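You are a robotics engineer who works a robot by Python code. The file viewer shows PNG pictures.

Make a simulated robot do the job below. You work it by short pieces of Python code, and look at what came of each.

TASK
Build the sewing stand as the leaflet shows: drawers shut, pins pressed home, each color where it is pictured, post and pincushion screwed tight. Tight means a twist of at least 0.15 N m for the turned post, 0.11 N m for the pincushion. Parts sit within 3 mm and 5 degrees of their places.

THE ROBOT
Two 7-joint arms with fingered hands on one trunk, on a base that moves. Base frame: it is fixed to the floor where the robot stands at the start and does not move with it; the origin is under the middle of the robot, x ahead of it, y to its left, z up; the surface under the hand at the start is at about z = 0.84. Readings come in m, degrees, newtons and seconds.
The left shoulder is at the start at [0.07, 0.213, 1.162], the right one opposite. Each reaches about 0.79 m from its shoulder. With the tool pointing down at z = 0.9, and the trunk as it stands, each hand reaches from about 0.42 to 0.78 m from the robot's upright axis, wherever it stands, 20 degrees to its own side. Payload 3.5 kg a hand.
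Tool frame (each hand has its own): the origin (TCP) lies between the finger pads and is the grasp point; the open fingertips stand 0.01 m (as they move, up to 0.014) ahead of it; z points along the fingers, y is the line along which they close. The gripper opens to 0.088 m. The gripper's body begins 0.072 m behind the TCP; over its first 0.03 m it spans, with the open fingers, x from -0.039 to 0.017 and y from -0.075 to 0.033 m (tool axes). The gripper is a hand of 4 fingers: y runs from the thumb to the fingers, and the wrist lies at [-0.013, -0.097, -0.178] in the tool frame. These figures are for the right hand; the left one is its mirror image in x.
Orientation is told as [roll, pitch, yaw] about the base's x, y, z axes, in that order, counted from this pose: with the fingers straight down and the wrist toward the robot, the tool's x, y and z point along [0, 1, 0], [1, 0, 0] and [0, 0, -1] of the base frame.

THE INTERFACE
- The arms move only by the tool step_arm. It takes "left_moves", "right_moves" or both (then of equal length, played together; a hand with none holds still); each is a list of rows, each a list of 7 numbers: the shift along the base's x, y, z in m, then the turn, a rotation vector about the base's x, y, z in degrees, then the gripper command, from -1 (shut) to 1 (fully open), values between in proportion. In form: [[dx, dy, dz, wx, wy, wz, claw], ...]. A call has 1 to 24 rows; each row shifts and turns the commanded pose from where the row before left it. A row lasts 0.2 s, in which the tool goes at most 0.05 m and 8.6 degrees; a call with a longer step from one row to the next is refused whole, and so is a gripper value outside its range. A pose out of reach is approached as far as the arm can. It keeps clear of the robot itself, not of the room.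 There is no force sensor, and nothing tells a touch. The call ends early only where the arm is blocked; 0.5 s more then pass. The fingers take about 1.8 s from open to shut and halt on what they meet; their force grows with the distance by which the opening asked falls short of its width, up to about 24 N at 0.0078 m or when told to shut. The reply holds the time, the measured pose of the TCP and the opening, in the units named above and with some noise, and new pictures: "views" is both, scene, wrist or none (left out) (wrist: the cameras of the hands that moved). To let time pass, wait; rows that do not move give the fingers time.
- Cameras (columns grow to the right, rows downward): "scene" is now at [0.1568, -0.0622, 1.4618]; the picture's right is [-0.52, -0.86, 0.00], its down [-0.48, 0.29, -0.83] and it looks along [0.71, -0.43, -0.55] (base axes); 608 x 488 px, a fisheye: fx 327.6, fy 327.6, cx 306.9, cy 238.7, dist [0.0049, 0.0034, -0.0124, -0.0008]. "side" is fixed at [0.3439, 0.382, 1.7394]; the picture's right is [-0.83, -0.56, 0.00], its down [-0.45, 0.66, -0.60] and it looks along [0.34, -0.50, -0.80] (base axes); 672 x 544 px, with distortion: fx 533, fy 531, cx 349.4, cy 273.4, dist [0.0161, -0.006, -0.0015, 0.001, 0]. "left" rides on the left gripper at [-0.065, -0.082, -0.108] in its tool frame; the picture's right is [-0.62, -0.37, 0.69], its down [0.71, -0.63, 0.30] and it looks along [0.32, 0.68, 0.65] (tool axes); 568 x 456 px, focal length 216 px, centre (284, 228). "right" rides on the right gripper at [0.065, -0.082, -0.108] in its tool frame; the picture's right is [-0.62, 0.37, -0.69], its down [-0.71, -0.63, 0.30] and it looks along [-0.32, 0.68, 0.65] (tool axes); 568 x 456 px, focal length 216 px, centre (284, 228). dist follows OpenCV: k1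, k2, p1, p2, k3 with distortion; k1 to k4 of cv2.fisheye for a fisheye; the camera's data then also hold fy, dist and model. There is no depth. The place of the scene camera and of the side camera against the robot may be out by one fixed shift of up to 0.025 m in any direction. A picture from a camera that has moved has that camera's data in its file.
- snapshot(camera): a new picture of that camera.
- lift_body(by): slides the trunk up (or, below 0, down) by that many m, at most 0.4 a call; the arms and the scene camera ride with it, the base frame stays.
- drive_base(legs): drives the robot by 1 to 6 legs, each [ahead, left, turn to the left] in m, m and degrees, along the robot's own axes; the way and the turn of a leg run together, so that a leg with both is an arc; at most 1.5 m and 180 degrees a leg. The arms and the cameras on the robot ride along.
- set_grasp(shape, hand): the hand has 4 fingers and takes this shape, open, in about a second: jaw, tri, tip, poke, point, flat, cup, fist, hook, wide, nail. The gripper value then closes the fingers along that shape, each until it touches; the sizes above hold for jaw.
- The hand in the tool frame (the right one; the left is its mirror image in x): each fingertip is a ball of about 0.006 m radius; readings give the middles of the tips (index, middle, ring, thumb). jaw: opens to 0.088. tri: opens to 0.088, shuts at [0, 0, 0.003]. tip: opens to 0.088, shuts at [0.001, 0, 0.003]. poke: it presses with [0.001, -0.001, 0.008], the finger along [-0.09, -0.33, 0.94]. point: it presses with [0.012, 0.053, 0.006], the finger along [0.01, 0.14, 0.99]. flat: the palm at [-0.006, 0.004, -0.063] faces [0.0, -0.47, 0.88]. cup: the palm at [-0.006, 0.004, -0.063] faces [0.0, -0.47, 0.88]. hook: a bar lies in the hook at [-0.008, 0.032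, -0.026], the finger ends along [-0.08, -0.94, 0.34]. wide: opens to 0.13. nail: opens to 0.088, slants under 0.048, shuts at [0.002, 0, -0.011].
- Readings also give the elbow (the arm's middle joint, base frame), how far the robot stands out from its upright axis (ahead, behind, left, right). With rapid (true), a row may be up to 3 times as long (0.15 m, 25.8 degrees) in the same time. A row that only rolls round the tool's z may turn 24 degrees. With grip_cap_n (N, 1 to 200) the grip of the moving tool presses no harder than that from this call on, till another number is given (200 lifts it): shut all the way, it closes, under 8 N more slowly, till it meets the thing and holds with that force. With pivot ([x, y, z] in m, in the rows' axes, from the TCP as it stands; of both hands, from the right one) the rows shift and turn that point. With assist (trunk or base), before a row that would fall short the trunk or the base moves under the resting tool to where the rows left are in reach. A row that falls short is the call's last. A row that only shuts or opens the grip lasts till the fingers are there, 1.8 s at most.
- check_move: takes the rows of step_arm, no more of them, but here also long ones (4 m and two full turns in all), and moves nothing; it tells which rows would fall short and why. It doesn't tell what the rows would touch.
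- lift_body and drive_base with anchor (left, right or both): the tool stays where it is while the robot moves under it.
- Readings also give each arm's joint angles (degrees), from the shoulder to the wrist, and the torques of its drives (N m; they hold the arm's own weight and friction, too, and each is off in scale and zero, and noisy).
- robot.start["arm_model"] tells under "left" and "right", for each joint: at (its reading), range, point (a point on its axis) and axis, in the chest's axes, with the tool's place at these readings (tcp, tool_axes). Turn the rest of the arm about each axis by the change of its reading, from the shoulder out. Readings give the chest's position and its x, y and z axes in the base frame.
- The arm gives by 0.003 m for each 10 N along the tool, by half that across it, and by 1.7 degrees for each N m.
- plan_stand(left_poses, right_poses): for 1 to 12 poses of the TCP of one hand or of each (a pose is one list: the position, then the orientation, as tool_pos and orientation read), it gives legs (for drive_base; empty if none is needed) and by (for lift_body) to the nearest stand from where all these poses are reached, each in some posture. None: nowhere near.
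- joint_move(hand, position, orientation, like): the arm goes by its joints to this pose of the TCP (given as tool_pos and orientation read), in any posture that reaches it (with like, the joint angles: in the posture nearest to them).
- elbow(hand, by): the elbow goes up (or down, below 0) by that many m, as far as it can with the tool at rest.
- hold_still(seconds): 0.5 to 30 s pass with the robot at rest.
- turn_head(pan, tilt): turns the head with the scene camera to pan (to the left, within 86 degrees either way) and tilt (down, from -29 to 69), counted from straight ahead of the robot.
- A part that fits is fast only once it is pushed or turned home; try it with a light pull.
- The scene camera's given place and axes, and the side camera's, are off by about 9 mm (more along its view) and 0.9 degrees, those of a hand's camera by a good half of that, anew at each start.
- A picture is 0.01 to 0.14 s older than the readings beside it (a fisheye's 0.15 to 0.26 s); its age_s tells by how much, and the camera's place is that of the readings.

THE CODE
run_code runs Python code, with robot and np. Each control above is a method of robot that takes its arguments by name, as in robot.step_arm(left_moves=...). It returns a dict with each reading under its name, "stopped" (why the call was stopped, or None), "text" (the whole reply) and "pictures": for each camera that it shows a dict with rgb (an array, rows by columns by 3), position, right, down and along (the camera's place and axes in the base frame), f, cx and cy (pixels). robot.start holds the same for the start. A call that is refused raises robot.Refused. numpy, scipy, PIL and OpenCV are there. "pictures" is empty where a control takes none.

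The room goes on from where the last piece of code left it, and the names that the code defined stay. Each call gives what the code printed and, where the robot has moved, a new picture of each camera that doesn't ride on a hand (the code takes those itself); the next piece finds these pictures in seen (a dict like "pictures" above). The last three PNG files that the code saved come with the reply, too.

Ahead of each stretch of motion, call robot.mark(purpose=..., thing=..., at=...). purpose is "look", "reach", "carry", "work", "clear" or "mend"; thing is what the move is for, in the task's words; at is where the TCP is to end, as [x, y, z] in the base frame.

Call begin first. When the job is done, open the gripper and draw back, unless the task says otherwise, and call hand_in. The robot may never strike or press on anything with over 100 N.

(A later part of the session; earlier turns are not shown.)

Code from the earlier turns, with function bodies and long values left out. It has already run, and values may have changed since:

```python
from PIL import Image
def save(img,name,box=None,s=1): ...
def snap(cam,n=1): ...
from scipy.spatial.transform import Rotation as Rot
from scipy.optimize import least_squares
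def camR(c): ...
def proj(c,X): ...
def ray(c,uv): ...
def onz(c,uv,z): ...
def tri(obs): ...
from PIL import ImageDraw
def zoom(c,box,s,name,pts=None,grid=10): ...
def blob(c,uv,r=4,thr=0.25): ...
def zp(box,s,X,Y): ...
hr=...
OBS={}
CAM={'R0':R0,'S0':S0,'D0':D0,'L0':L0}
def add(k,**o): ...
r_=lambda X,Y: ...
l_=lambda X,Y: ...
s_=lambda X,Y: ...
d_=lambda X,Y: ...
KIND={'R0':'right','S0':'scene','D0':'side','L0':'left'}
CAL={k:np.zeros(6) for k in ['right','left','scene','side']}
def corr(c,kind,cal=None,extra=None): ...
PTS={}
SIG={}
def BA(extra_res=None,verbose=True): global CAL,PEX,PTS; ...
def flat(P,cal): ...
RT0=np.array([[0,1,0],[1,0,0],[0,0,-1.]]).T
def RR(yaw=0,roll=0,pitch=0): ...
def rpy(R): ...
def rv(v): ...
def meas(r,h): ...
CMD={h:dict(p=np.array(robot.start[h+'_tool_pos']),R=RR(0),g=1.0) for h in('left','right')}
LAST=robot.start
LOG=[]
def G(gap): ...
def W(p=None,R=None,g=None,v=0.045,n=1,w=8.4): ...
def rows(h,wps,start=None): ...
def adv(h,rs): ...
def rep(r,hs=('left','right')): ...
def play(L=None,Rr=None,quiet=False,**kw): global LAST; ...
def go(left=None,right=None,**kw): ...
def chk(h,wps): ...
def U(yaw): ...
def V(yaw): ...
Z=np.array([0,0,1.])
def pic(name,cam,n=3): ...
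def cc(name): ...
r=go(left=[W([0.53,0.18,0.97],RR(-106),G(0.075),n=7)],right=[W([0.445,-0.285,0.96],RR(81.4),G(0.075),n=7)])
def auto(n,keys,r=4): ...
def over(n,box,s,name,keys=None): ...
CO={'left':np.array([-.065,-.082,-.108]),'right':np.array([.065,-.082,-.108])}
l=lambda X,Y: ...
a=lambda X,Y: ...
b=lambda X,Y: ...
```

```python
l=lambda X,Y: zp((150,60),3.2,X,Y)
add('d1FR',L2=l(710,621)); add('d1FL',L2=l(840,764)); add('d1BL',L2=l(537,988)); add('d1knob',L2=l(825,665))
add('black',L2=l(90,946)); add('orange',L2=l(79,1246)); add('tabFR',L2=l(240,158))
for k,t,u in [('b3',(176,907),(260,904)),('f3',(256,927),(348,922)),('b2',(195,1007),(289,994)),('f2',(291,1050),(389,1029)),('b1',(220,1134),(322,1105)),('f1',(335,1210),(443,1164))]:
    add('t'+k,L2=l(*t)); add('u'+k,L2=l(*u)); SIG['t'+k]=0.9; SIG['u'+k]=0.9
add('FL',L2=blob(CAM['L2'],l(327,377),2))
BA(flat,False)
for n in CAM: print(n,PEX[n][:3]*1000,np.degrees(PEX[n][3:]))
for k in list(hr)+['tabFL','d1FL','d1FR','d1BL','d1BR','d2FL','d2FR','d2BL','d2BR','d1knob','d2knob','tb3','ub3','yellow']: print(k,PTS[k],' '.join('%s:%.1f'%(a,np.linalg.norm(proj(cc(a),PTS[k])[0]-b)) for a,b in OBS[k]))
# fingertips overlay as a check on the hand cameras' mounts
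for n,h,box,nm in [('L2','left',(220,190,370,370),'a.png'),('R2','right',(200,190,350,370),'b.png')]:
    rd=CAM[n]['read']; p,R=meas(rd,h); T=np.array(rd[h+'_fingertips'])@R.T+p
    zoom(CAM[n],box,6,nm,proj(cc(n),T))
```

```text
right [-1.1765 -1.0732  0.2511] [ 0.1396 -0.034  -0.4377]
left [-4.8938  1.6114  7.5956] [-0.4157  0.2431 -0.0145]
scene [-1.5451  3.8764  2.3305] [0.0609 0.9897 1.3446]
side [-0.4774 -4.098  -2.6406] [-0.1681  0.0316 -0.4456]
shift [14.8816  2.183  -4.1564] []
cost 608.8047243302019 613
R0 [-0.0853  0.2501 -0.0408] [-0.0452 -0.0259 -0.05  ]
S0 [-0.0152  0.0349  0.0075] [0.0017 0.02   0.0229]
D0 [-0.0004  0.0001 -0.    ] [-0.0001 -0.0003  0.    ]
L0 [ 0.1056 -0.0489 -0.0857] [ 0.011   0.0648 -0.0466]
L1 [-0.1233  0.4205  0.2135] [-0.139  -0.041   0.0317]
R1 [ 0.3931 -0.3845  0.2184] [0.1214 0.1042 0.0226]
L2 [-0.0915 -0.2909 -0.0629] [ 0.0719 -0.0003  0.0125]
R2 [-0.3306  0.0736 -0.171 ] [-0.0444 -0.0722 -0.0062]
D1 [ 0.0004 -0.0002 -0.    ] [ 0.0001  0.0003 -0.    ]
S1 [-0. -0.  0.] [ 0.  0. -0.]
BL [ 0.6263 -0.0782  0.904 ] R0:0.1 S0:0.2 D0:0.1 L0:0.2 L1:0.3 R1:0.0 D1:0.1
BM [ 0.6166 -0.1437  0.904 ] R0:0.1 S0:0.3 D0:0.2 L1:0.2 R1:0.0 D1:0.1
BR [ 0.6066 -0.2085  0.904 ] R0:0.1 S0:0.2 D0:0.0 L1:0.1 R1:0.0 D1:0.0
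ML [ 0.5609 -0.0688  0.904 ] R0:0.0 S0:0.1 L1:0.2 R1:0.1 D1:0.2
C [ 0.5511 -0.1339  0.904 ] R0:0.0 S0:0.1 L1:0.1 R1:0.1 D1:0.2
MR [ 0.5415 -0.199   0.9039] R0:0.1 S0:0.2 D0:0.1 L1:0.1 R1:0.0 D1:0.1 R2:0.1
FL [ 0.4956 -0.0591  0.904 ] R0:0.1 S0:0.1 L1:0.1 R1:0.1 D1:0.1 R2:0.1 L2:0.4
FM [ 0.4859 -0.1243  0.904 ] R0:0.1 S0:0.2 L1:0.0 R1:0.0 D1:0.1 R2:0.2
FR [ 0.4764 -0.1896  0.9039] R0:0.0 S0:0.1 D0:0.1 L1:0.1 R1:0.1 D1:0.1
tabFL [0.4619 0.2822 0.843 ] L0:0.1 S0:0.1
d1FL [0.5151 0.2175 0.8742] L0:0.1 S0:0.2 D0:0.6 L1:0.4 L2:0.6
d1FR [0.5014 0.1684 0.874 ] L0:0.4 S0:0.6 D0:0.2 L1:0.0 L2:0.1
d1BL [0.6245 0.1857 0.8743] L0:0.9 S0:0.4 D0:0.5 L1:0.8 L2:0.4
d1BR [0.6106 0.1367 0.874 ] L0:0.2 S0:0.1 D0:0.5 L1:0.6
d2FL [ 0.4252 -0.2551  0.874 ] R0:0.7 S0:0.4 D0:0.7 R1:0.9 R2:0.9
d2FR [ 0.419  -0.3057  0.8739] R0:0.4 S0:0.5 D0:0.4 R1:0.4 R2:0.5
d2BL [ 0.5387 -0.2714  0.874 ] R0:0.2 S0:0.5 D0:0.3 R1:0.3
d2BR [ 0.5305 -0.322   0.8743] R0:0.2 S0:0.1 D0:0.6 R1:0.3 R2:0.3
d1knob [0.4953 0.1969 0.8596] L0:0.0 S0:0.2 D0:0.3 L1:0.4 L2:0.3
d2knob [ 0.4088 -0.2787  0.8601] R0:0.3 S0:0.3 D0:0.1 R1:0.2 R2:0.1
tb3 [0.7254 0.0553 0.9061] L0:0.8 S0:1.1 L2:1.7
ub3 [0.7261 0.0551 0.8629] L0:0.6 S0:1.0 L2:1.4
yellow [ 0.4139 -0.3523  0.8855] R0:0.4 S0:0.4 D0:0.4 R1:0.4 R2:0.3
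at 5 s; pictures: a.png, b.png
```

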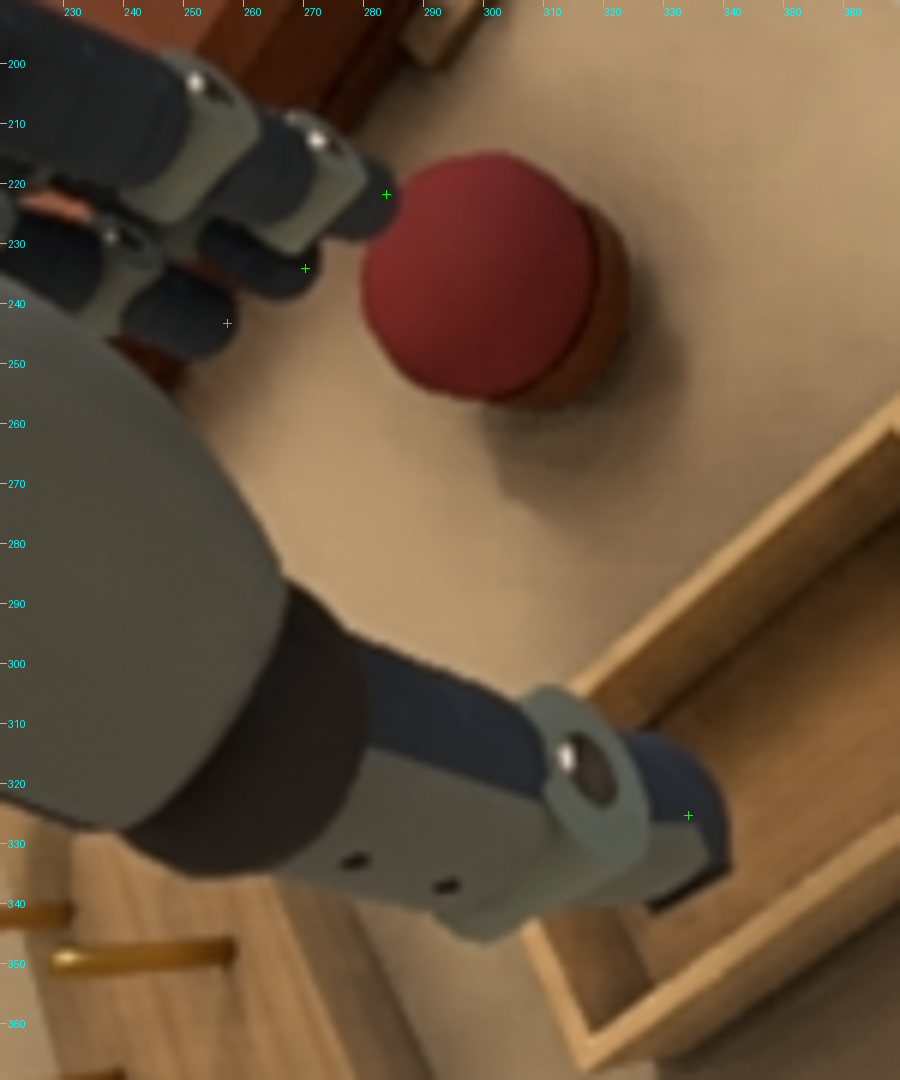

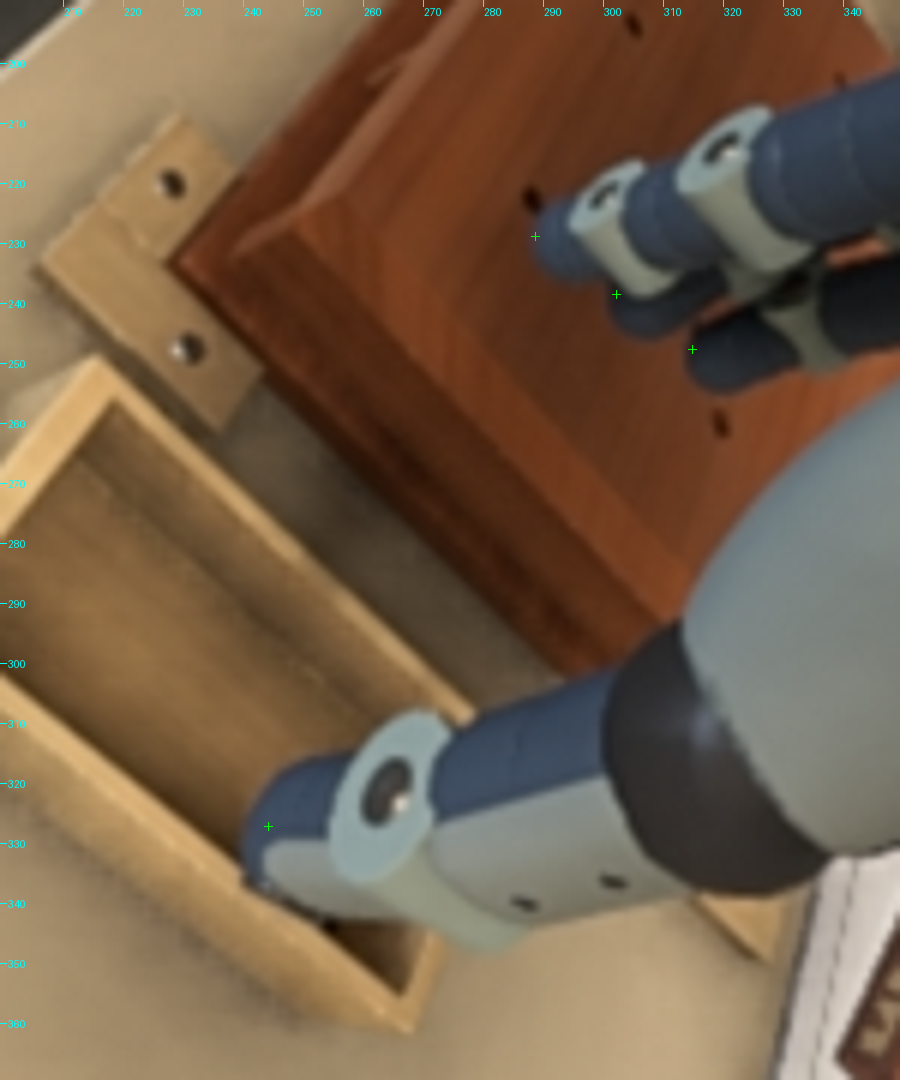

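```python
def resid(th=0.9):
    for k in PTS:
        e=[(a,proj(cc(a),PTS[k])[0]-b) for a,b in OBS[k]]
        if max(np.linalg.norm(x) for a,x in e)>th: print(k,PTS[k],' '.join('%s:%s'%(a,np.round(x,1)) for a,x in e))
resid()
```

```text
orange [0.8864 0.086  0.8854] L0:[ 0.2 -0.1] S0:[ 0.1 -0.4] D0:[ 0.9 -0. ] L2:[0.1 0.5]
tb1 [0.7388 0.1384 0.9061] L0:[ 0.6 -0.7] S0:[0.9 0.1] D0:[-0.1 -0.4] L2:[1.7 0.6]
ub1 [0.7383 0.1392 0.8629] L0:[ 0.3 -0.4] S0:[ 0.7 -0.1] D0:[ 0.3 -0.5] L2:[1.1 0.6]
tb2 [0.732  0.0967 0.9061] L0:[ 0.7 -0.7] S0:[1.  0.3] D0:[ 0.1 -0.3] L2:[1.6 1.1]
ub2 [0.7318 0.0976 0.8629] L0:[ 0.5 -0.3] S0:[0.5 0. ] D0:[ 0.4 -0.4] L2:[1.  0.9]
tb3 [0.7254 0.0553 0.9061] L0:[ 0.6 -0.5] S0:[1.1 0.2] L2:[1.2 1.2]
ub3 [0.7261 0.0551 0.8629] L0:[ 0.5 -0.3] S0:[ 0.9 -0.1] L2:[1.1 0.9]
tf1 [0.6952 0.151  0.9054] L0:[-2.2  0.9] S0:[-1.1  0.1] D0:[-3.2  1.6] L2:[-10.7 -42. ]
uf1 [0.6942 0.1509 0.8624] L0:[-1.8  1.3] S0:[-1.3  0.1] D0:[-2.3  1.3] L2:[-14.4 -36.2]
tf2 [0.7025 0.132  0.9052] L0:[-16.3   6.5] S0:[-10.7  -0.9] L2:[-6.6 -3.9]
uf2 [0.6874 0.1079 0.8624] L0:[-1.5  0.7] S0:[-0.8  0.1] D0:[-1.3  1. ] L2:[-11.1 -29.2]
tf3 [0.6843 0.0668 0.9053] L0:[-3.2  0.9] S0:[-1. -0.] L2:[ -7.  -22.6]
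uf3 [0.6823 0.0673 0.8623] L0:[-2.4  1.1] S0:[-1.4 -0.1] L2:[ -9.1 -22. ]
cabBR [ 0.6357 -0.2482  0.904 ] S0:[-0.2 -0.3] D0:[-0.   0.3] R0:[0.1 0.9] R1:[ 0.2 -0.4]
at 5 s; pictures: none, as the robot has not moved
```

```python
for p_ in 'tu':
    o={k:[x for x in OBS[p_+k] if x[0]=='L2'] for k in['f1','f2','f3']}
    for k in o: OBS[p_+k]=[x for x in OBS[p_+k] if x[0]!='L2']
    for k,k2 in [('f3','f2'),('f2','f1'),('f1','f0')]: OBS[p_+k2]+=o[k]
BA(flat,False); resid()
for n in CAM: print(n,PEX[n][:3]*1000,np.degrees(PEX[n][3:]))
for k in PTS: print(k,PTS[k])
def cabfit():
    ks=list(hr); g={'B':1,'M':0,'F':-1,'L':1,'R':-1}
    ij=np.array([[0,0] if k=='C' else [g[k[0]],g[k[1]]] for k in ks]); P=np.array([PTS[k] for k in ks])
    s=least_squares(lambda x:(np.array([x[0],x[1],0])+x[3]*(np.outer(ij[:,0],U(x[2]))+np.outer(ij[:,1],V(x[2])))-P)[:,:2].ravel(),[.55,-.13,-8,.065])
    print('cab',s.x,np.abs(s.fun).max(),P[:,2].mean()); return np.array([s.x[0],s.x[1],P[:,2].mean()]),s.x[2],s.x[3]
C0,YAW,PITCH=cabfit()
def cab(u,v,z): return C0+u*U(YAW)+v*V(YAW)+z*Z
def uncab(P): d=np.array(P)-C0; return np.array([d@U(YAW),d@V(YAW),d[2]])
def onplane(c,uv,p0,n): d=ray(c,uv); return c['position']+d*((p0-c['position'])@n)/(d@n)
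for k in ['cabBL','cabBR','cabFR','scrFR1','tabFL']: print(k,uncab(PTS[k]))
pic('S1b','scene',10)
zoom(CAM['S1b'],(190,385,325,455),9,'a.png'); zoom(CAM['D1'],(400,300,520,420),8,'b.png'); zoom(CAM['R1'],(125,85,215,265),7,'c.png')
```

```text
right [-1.2543 -1.0363  0.2017] [ 0.1581 -0.0296 -0.4685]
left [-4.7616  1.3895  6.9428] [-0.4654  0.2222 -0.0312]
scene [-0.9523  3.12    2.3419] [0.1307 0.8577 1.4035]
side [-0.735  -3.0382 -2.1645] [-0.0502 -0.0179 -0.4371]
shift [13.2483  1.7024 -5.3041] []
cost 55.072928000536116 613
d2FL [ 0.4252 -0.2551  0.874 ] R0:[ 0.6 -0.4] S0:[0.2 0.4] D0:[ 0.8 -0. ] R1:[ 0.6 -0.5] R2:[-0.8 -0.4]
cabBR [ 0.6355 -0.2482  0.9041] S0:[-0.2 -0.3] D0:[-0.1  0.3] R0:[0.1 0.9] R1:[ 0.2 -0.4]
R0 [-0.0964  0.2706 -0.0325] [-0.0468 -0.0266 -0.0471]
S0 [-0.0095  0.0291  0.0075] [0.0036 0.0184 0.0233]
D0 [-0.0002  0.0003 -0.    ] [-0.0003 -0.0002  0.    ]
L0 [ 0.0922 -0.0503 -0.1123] [ 0.0144  0.0551 -0.0314]
L1 [-0.1283  0.3864  0.2626] [-0.1247 -0.0437  0.044 ]
R1 [ 0.3943 -0.3877  0.2042] [0.121  0.1038 0.0218]
L2 [-0.072  -0.2678 -0.0831] [ 0.0563  0.0089 -0.0147]
R2 [-0.321   0.0593 -0.1668] [-0.0409 -0.0706 -0.0095]
D1 [ 0.0002 -0.0004  0.    ] [ 0.0003  0.0002 -0.0001]
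S1 [-0. -0. -0.] [-0. -0.  0.]
BL [ 0.626  -0.0783  0.9041]
BM [ 0.6163 -0.1437  0.9041]
BR [ 0.6064 -0.2085  0.9041]
ML [ 0.5607 -0.0689  0.9041]
C [ 0.5509 -0.1339  0.9041]
MR [ 0.5412 -0.1991  0.9041]
FL [ 0.4954 -0.0592  0.9041]
FM [ 0.4857 -0.1244  0.9041]
FR [ 0.4762 -0.1896  0.9041]
black [ 0.831  -0.0224  0.8859]
orange [0.8864 0.0865 0.8858]
red [0.8585 0.1856 0.8858]
rackFL [0.6814 0.2102 0.8664]
rackFR [ 0.6475 -0.0122  0.8663]
posttop [0.6936 0.0062 0.9991]
tb0 [0.7414 0.1811 0.9105]
ub0 [0.7418 0.182  0.8662]
tb1 [0.7356 0.1398 0.9105]
ub1 [0.736  0.1403 0.8662]
tb2 [0.729  0.0982 0.9105]
ub2 [0.7296 0.0987 0.8662]
tb3 [0.7222 0.0571 0.9105]
ub3 [0.724  0.0565 0.8663]
tf0 [0.6968 0.188  0.9105]
uf0 [0.6964 0.1886 0.8661]
tf1 [0.6898 0.1466 0.9105]
uf1 [0.6903 0.1468 0.8662]
tf2 [0.6834 0.1046 0.9105]
uf2 [0.6839 0.1053 0.8662]
tf3 [0.678  0.0633 0.9105]
uf3 [0.678  0.0637 0.8662]
green [ 0.5772 -0.3726  0.8857]
purple [ 0.5796 -0.474   0.8858]
white [ 0.6423 -0.5367  0.8858]
yellow [ 0.4138 -0.3524  0.8858]
blue [ 0.7746 -0.5682  0.8858]
d2BL [ 0.5387 -0.2715  0.874 ]
d2BR [ 0.5305 -0.3219  0.8743]
d2FL [ 0.4252 -0.2551  0.874 ]
d2FR [ 0.419  -0.3057  0.8739]
d2knob [ 0.4088 -0.2788  0.8601]
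d3nearL [ 0.3798 -0.4336  0.874 ]
d3nearR [ 0.3713 -0.4836  0.874 ]
d3farL [ 0.4936 -0.4534  0.874 ]
d3farR [ 0.4824 -0.5033  0.8741]
d3knob [ 0.5004 -0.4799  0.8612]
tabFR [ 0.3335 -0.5856  0.843 ]
d1BL [0.6244 0.186  0.8742]
d1BR [0.6103 0.1367 0.874 ]
d1FL [0.5148 0.2178 0.8741]
d1FR [0.5011 0.1684 0.8738]
d1knob [0.495  0.197  0.8592]
tabFL [0.4614 0.2822 0.843 ]
cush [0.5287 0.0726 0.8754]
cabBL [ 0.6659 -0.048   0.9041]
cabBR [ 0.6355 -0.2482  0.9041]
cabFR [ 0.4384 -0.2197  0.9042]
scrFR1 [ 0.4277 -0.2043  0.8518]
scrFR2 [ 0.4473 -0.2318  0.8522]
cab [ 0.551  -0.134  -8.4012  0.0659] 0.00024102827452401887 0.9041240647721092
cabBL [ 0.1012  0.1018 -0.0001]
cabBR [ 0.1003 -0.1006  0.    ]
cabFR [-0.0988 -0.1013  0.0001]
scrFR1 [-0.1117 -0.0876 -0.0523]
tabFL [-0.1494  0.3986 -0.0611]
at 5 s; pictures: a.png, b.png, c.png
```

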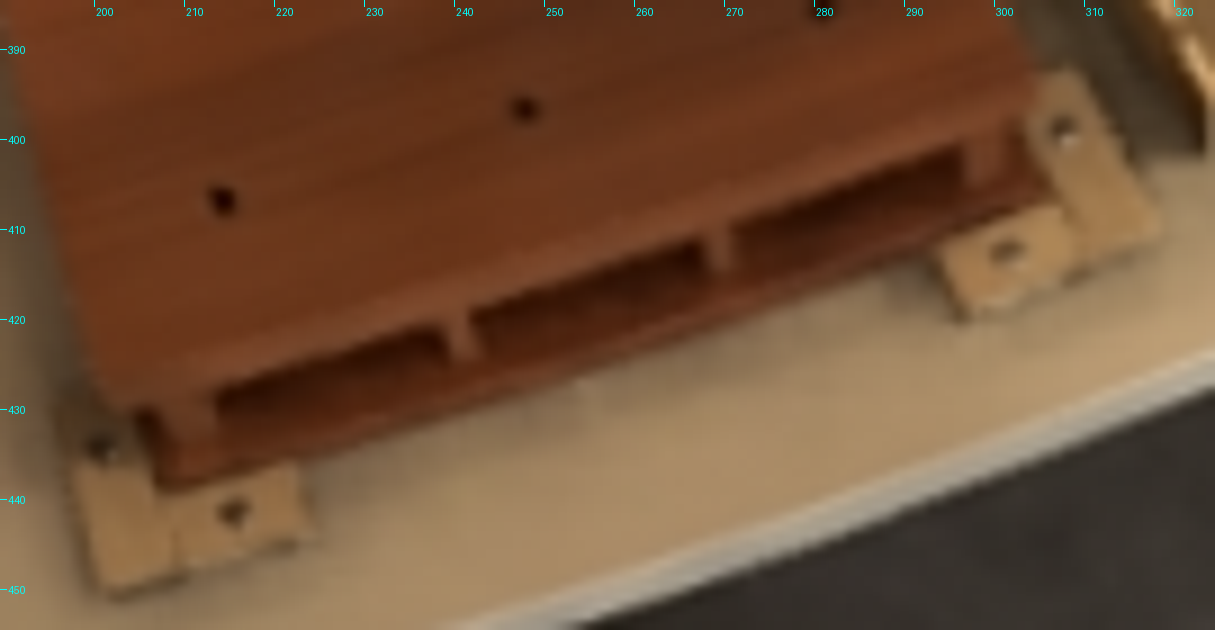

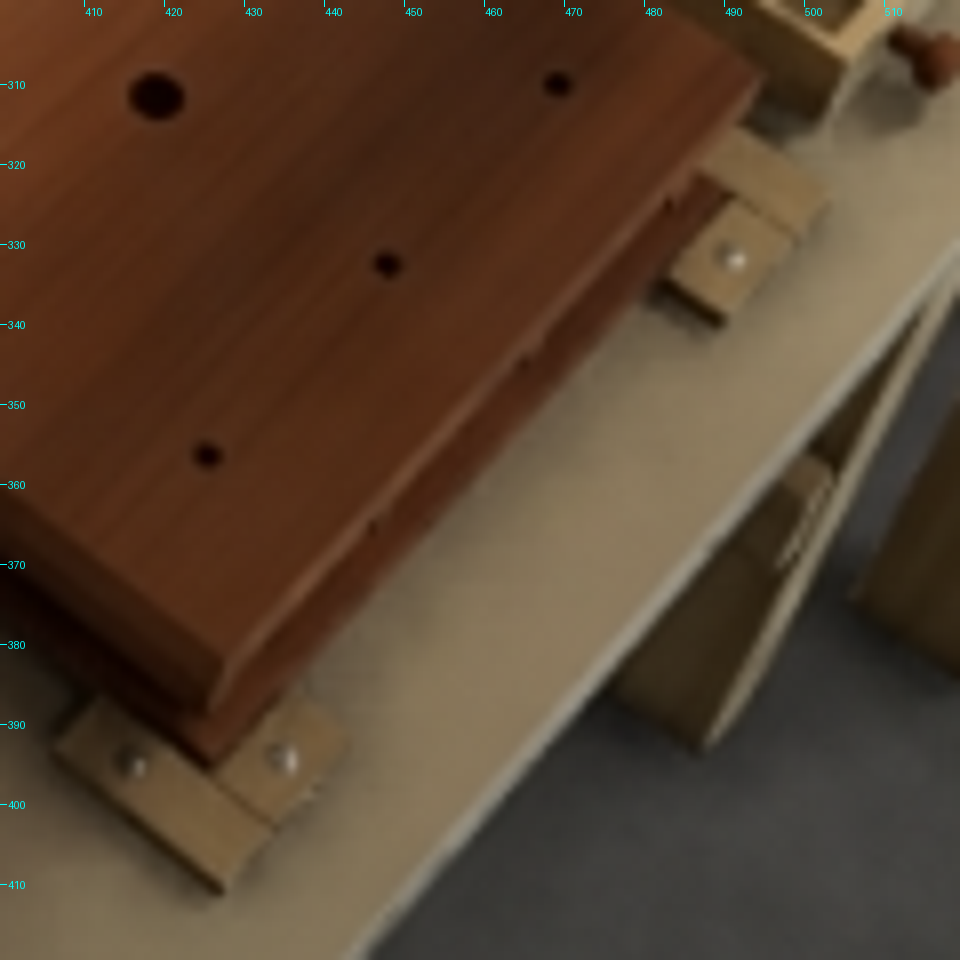

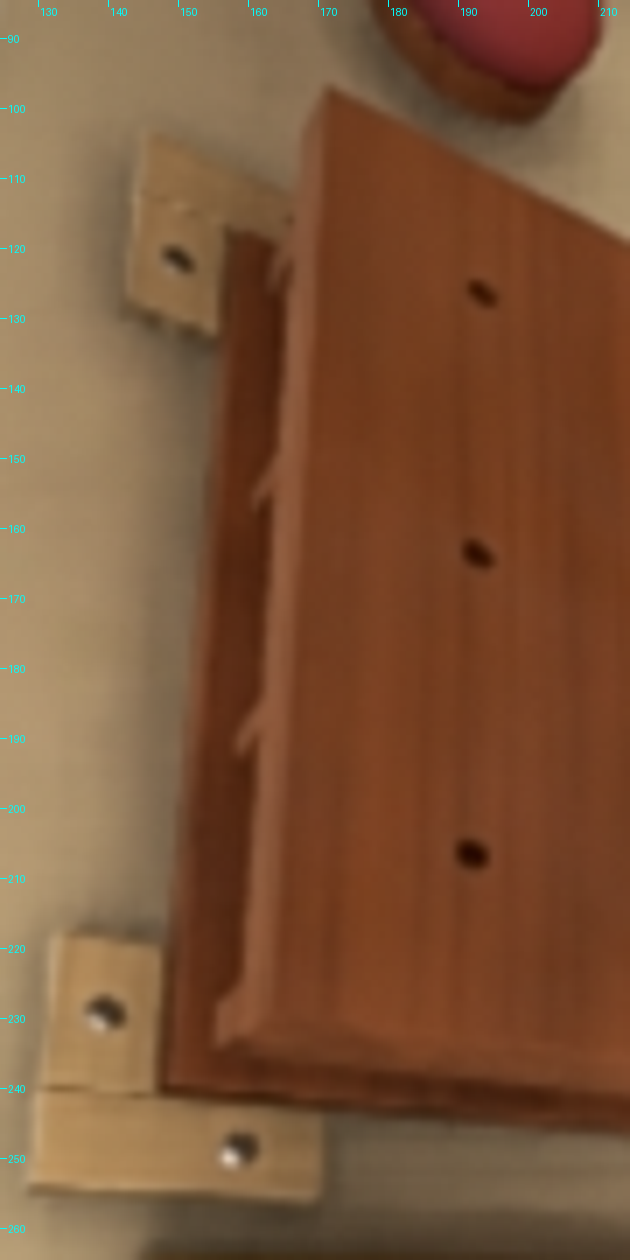

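```python
PEX['S1b']=PEX['S0']*0
auto('S1b',hr,3)
s=lambda X,Y: zp((190,385),9,X,Y); a=lambda X,Y: zp((125,85),7,X,Y); d=lambda X,Y: zp((400,300),8,X,Y)
for nm,ss,aa in [('Lwall in',(216,433),(272,290)),('div1 L',(452,360),(254,495)),('div1 R',(481,352),(255,510)),('div2 L',(707,274),(238,738)),('div2 R',(735,265),(238,753)),('Rwall in',(965,185),(218,1008)),('Rwall out',(1005,172),(217,1045)),('base FR',(1050,197),(162,1088)),('base FL',(165,490),(224,226)),('top FL bot',(112,410),(303,140))]:
    X,e=tri([(cc('S1b'),s(*ss)),(cc('R1'),a(*aa))]); print(nm,uncab(X),e)
for ss in [(213,390),(440,320),(468,310),(700,232),(728,225),(960,135)]:
    print(uncab(onplane(cc('S1b'),s(*ss),cab(-.1,0,0),U(YAW))))
for dd in [(222,660),(207,714),(760,72)]: print(uncab(onplane(cc('D1'),d(*dd),cab(-.1,0,0),U(YAW))),uncab(onplane(cc('D1'),d(*dd),cab(0,.101,0),V(YAW))))
l=lambda X,Y: zp((250,0),3.5,X,Y)
for dd in [(647,472),(661,531)]: print(uncab(onplane(cc('L1'),l(*dd),cab(0,.101,0),V(YAW))))
zoom(CAM['L1'],(400,110,475,185),12,'a.png'); zoom(CAM['R2'],(200,190,300,290),10,'b.png')
```

```text
S1b BL [ 0.4 -0. ]; S1b BM [0.2 0.1]; S1b BR [0.3 0.2]; S1b ML [0.1 0.3]; S1b C [0.1 0.3]; S1b MR [0.  0.3]; S1b FL [0.  0.3]; S1b FM [0.1 0.3]; S1b FR [0.3 0.1]; 
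Lwall in [-0.0941  0.0869 -0.0479] [array([-0.1, -0.1]), array([-0.2, -0. ])]
div1 L [-0.0935  0.033  -0.0498] [array([0.2, 0.2]), array([ 0.3, -0.1])]
div1 R [-0.0945  0.0266 -0.0467] [array([-0.1, -0.1]), array([-0.2,  0. ])]
div2 L [-0.0928 -0.0257 -0.0505] [array([0.2, 0.3]), array([ 0.5, -0.1])]
div2 R [-0.0943 -0.0316 -0.0465] [array([-0.,  0.]), array([-0., -0.])]
Rwall in [-0.0939 -0.0853 -0.0488] [array([0., 0.]), array([-0., -0.])]
Rwall out [-0.0949 -0.0939 -0.0463] [array([-0.3, -0.2]), array([-0.6,  0.2])]
base FR [-0.102  -0.1014 -0.0524] [array([-0.3, -0.2]), array([-0.6,  0.2])]
base FL [-0.1035  0.1012 -0.0501] [array([0.1, 0.1]), array([ 0.2, -0. ])]
top FL bot [-0.0974  0.1028 -0.0182] [array([0., 0.]), array([ 0., -0.])]
[-0.1     0.0811 -0.0165]
[-0.1     0.0318 -0.0156]
[-0.1     0.0256 -0.0151]
[-0.1    -0.025  -0.0144]
[-0.1    -0.031  -0.0156]
[-0.1    -0.0829 -0.0128]
[-0.1     0.1067  0.0089] [-0.0975  0.101  -0.0034]
[-0.1     0.1066 -0.0178] [-0.0975  0.101  -0.0305]
[-0.1    -0.0947  0.0086] [-0.1562  0.101   0.2878]
[-0.0986  0.101   0.0003]
[-0.0957  0.101  -0.0378]
at 5 s; pictures: a.png, b.png
```

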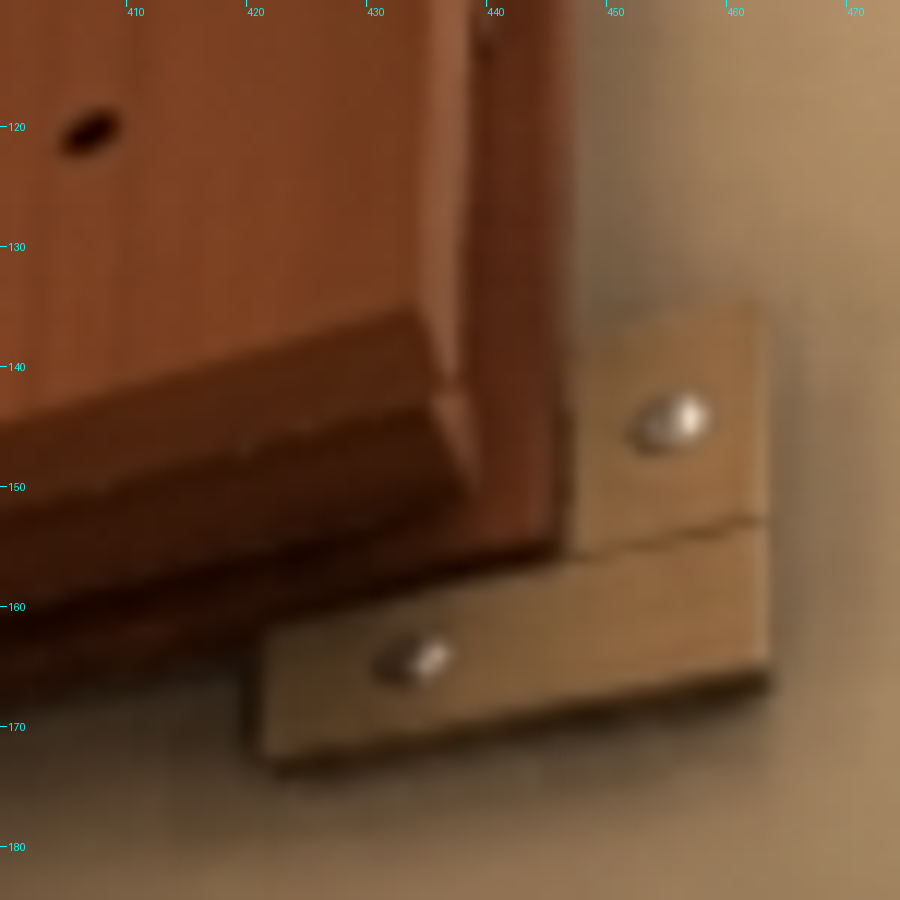

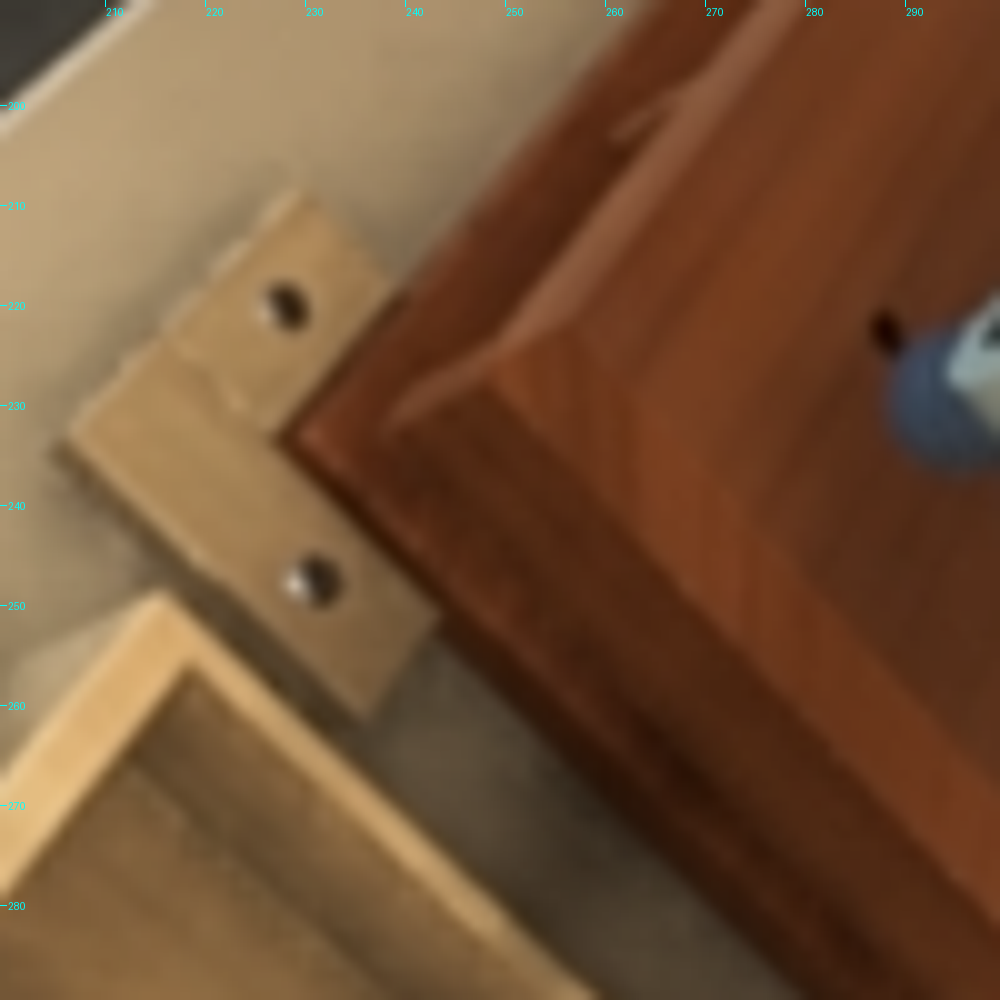

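```python
l=lambda X,Y: zp((400,110),12,X,Y); b=lambda X,Y: zp((200,190),10,X,Y)
for dd in [(413,305),(0,422),(0,510),(300,435),(450,388),(548,542),(300,595)]: print('L1',dd,uncab(onplane(cc('L1'),l(*dd),cab(0,.1005,0),V(YAW))))
print('L1 wall',uncab(onplane(cc('L1'),l(474,492),cab(0,.094,0),V(YAW))))
for dd in [(565,318),(487,357),(800,690),(295,432),(600,700)]: print('R2',dd,uncab(onplane(cc('R2'),b(*dd),cab(0,-.1005,0),V(YAW))))
print('R2 wall',uncab(onplane(cc('R2'),b(378,430),cab(0,-.094,0),V(YAW))))
def wire(n,segs,box,s,name,col=(0,255,0)):
    c=cc(n) if isinstance(n,str) else n
    zoom(c,box,s,name); im=Image.open(name); d=ImageDraw.Draw(im)
    for A,B in segs:
        P=proj(c,np.linspace(A,B,8)); d.line([((u-box[0]+.5)*s,(v-box[1]+.5)*s) for u,v in P],fill=col,width=1)
    im.save(name)
def boxseg(f,lo,hi):
    import itertools
    cs=list(itertools.product(*zip(lo,hi))); return [(f(*p),f(*q)) for p in cs for q in cs if p<q and sum(x!=y for x,y in zip(p,q))==1]
CABW=boxseg(cab,(-.1,-.1005,-.018),(.1,.1005,0))+boxseg(cab,(-.1,-.1005,-.061),(.1,.1005,-.051))
for v in(-.0585,0,.0585): CABW+=boxseg(cab,(-.094,v-.0263,-.051),(-.0939,v+.0263,-.018))
wire('R2',CABW,(200,140,340,310),6,'a.png'); wire('L2',CABW,(200,125,320,220),9,'b.png'); wire('S1b',CABW,(190,385,325,455),9,'c.png')
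```

```text
L1 (413, 305) [-0.0978  0.1005 -0.0012]
L1 (0, 422) [-0.058   0.1005 -0.0011]
L1 (0, 510) [-0.0528  0.1005 -0.0176]
L1 (300, 435) [-0.0838  0.1005 -0.0182]
L1 (450, 388) [-0.0981  0.1005 -0.0168]
L1 (548, 542) [-0.1012  0.1005 -0.0506]
L1 (300, 595) [-0.0766  0.1005 -0.0502]
L1 wall [-0.0947  0.094  -0.0469]
R2 (565, 318) [-0.0984 -0.1005 -0.0011]
R2 (487, 357) [-0.0986 -0.1005 -0.0146]
R2 (800, 690) [-0.0453 -0.1005 -0.0144]
R2 (295, 432) [-0.1016 -0.1005 -0.0498]
R2 (600, 700) [-0.0526 -0.1005 -0.0439]
R2 wall [-0.0947 -0.094  -0.0468]
at 5 s; pictures: a.png, b.png, c.png
```

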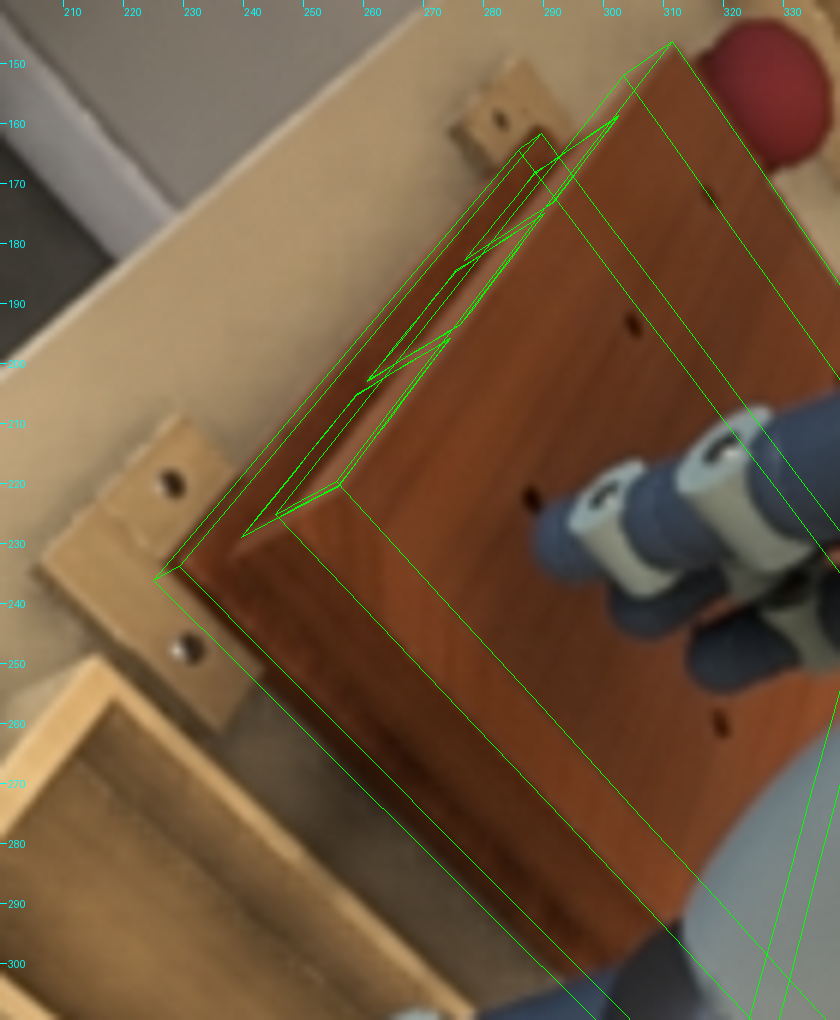

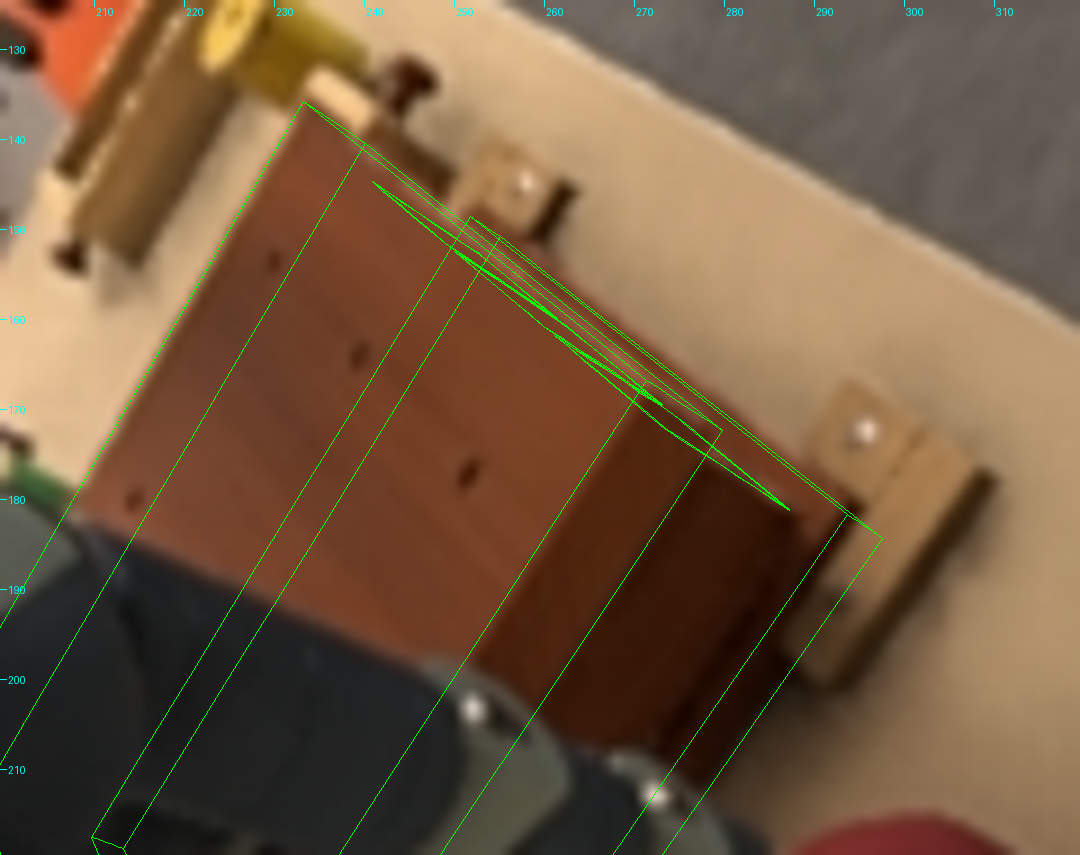

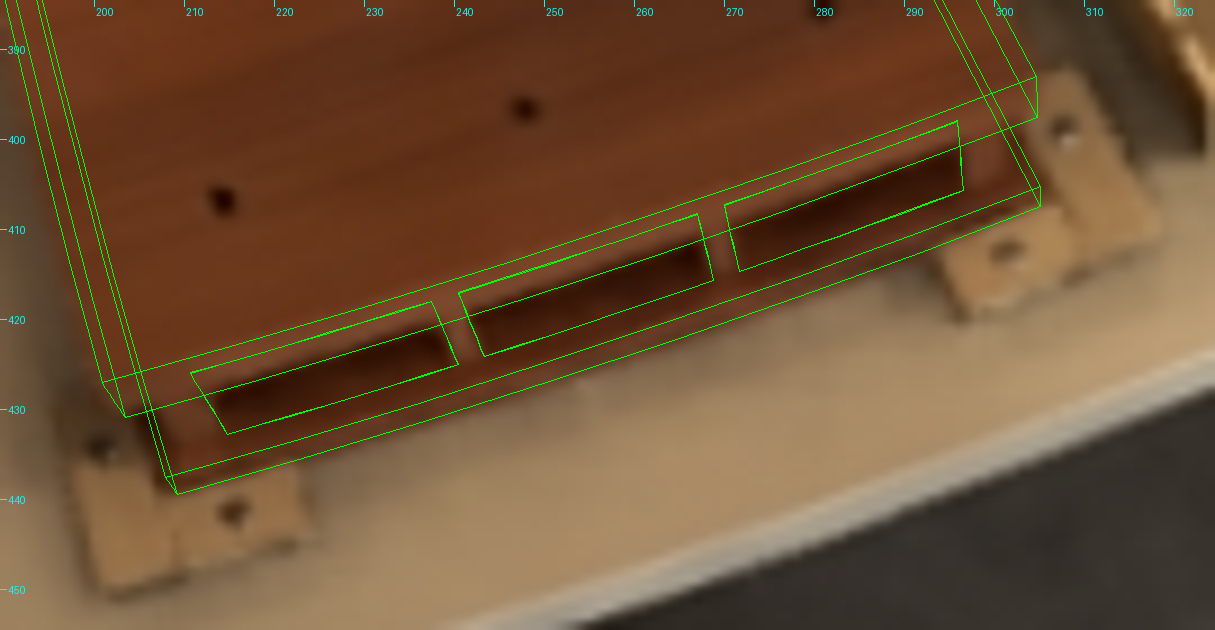

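```python
def drawer(fl,fr,bl,br):
    f=(PTS[fl]+PTS[fr])/2; b=(PTS[bl]+PTS[br])/2; d=b-f; y=np.degrees(np.arctan2(d[1],d[0])); print(f,y,np.linalg.norm(d)); return f,y
f1,y1=drawer('d1FL','d1FR','d1BL','d1BR'); f2,y2=drawer('d2FL','d2FR','d2BL','d2BR'); f3,y3=drawer('d3farR','d3farL','d3nearR','d3nearL')
g1=f1+0.019*U(y1); g2=f2+0.019*U(y2); g1[2]=g2[2]=0.866
robot.mark(purpose='reach',thing='drawers',at=list(g2))
r=go(left=[W(g1+0.03*Z,RR(y1-90),G(0.07),v=0.03),W(g1,v=0.015)],right=[W(g2+0.03*Z,RR(y2+90),G(0.068),n=3),W(g2,v=0.015)])
pic('L3','left'); pic('R3','right')
save(np.hstack([CAM['L3']['rgb'],CAM['R3']['rgb']]),'a.png',s=1.4)
```

```text
[0.508  0.1931 0.8739] -16.183320550413807 0.11392041075612092
[ 0.4221 -0.2804  0.8739] -8.232068550708888 0.11369563050252282
[ 0.488  -0.4783  0.8741] 170.03744591910086 0.11419241347562202
left t 6.8 pos [0.5263 0.1863 0.8651] rpy [-0.3, 0.0, -106.0] err mm [ 0.1 -1.5 -0.9] deg [0.1 0.3 0.2] gap 0.0686 q [109.2, 25.8, 25.2, 72.4, -0.7, -56.4, -116.0] tau [14.81, -0.54, 4.88, -1.87, -0.64, -0.32, -0.07]
right t 6.8 pos [ 0.4388 -0.2813  0.8661] rpy [0.1, 0.2, 81.7] err mm [-2.1  1.8  0.1] deg [-0.2  0.1 -0.1] gap 0.066 q [117.7, 13.4, -33.4, 95.5, -65.4, -22.9, -83.6] tau [12.98, -3.26, -1.33, -2.29, -1.06, -0.09, 0.04]
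at 7 s; pictures: scene, side, a.png
```

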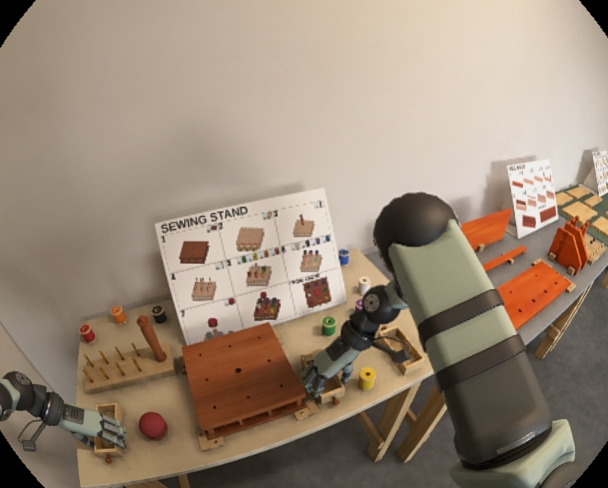

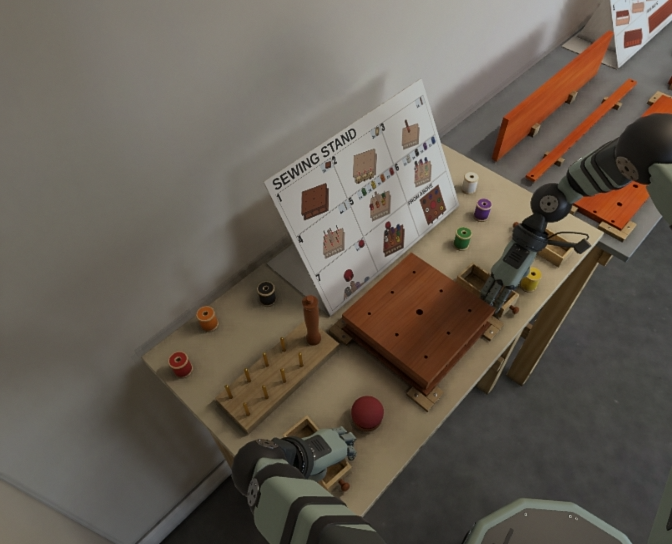

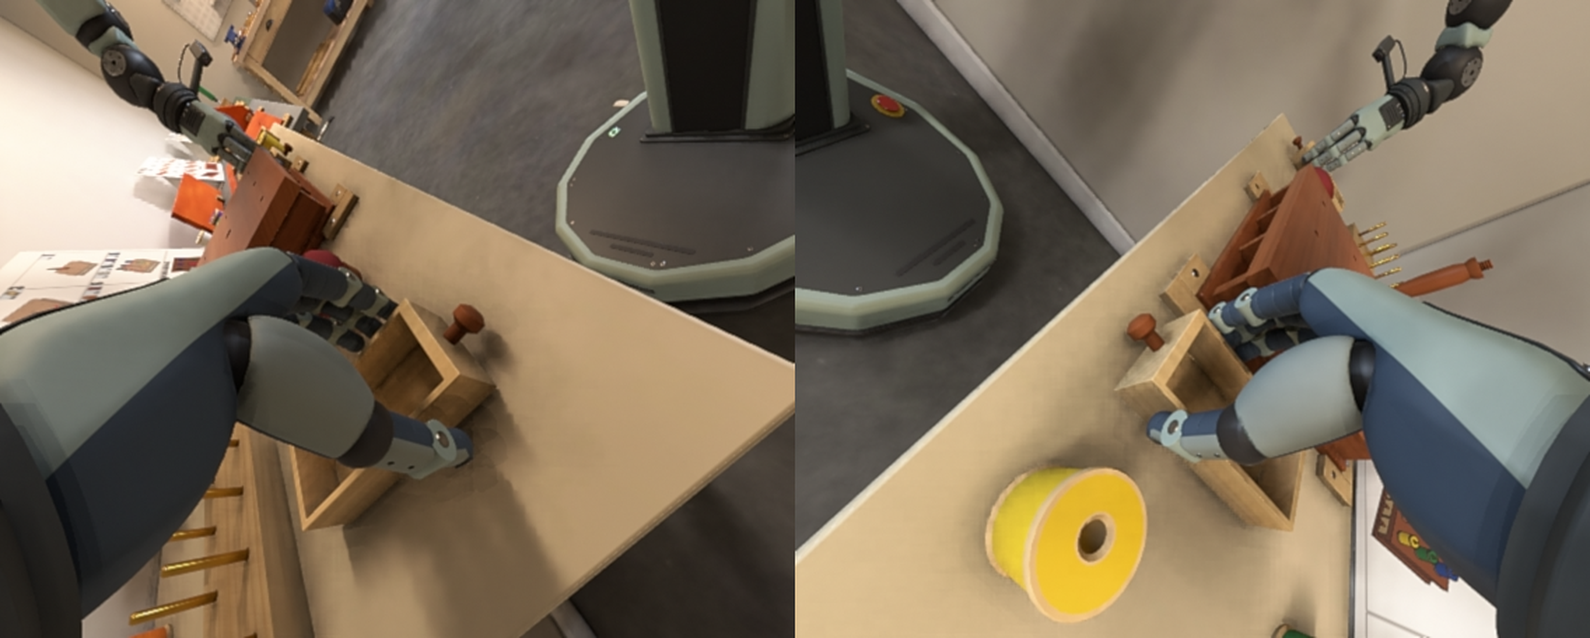

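```python
r=go(left=[W(g=-1)],right=[W(g=-1)])
print(r['left_fingertips'],r['right_fingertips'])
pic('L4','left'); pic('R4','right')
over('L3',(200,190,370,390),5,'a.png'); over('R3',(120,180,380,450),4,'b.png')
save(np.hstack([CAM['L4']['rgb'][180:400,190:390],CAM['R4']['rgb'][180:400,200:400]]),'c.png',s=3.5)
```

```text
left t 8.8 pos [0.5253 0.1865 0.8655] rpy [-0.3, 0.0, -106.0] err mm [-0.9 -1.3 -0.5] deg [0.1 0.3 0.2] gap 0.0398 q [109.3, 25.9, 25.1, 72.6, -0.7, -56.4, -116.0] tau [15.0, -0.25, 4.74, -1.58, -0.69, -0.3, -0.09]
right t 8.8 pos [ 0.4388 -0.2813  0.8661] rpy [0.2, 0.2, 81.7] err mm [-2.1  1.8  0.1] deg [-0.2  0.2 -0.1] gap 0.0402 q [117.7, 13.4, -33.4, 95.5, -65.4, -23.0, -83.6] tau [12.8, -3.2, -1.15, -2.15, -0.95, -0.09, 0.04]
[[-0.0051, 0.0262, 0.0024], [0.0089, 0.0274, 0.0027], [0.0232, 0.0269, -0.0002], [-0.001, -0.0313, 0.0034]] [[0.0049, 0.0275, 0.0029], [-0.0097, 0.0282, 0.0033], [-0.0239, 0.0266, 0.0], [0.0012, -0.0294, 0.003]]
at 9 s; pictures: scene, side, a.png, b.png, c.png
```

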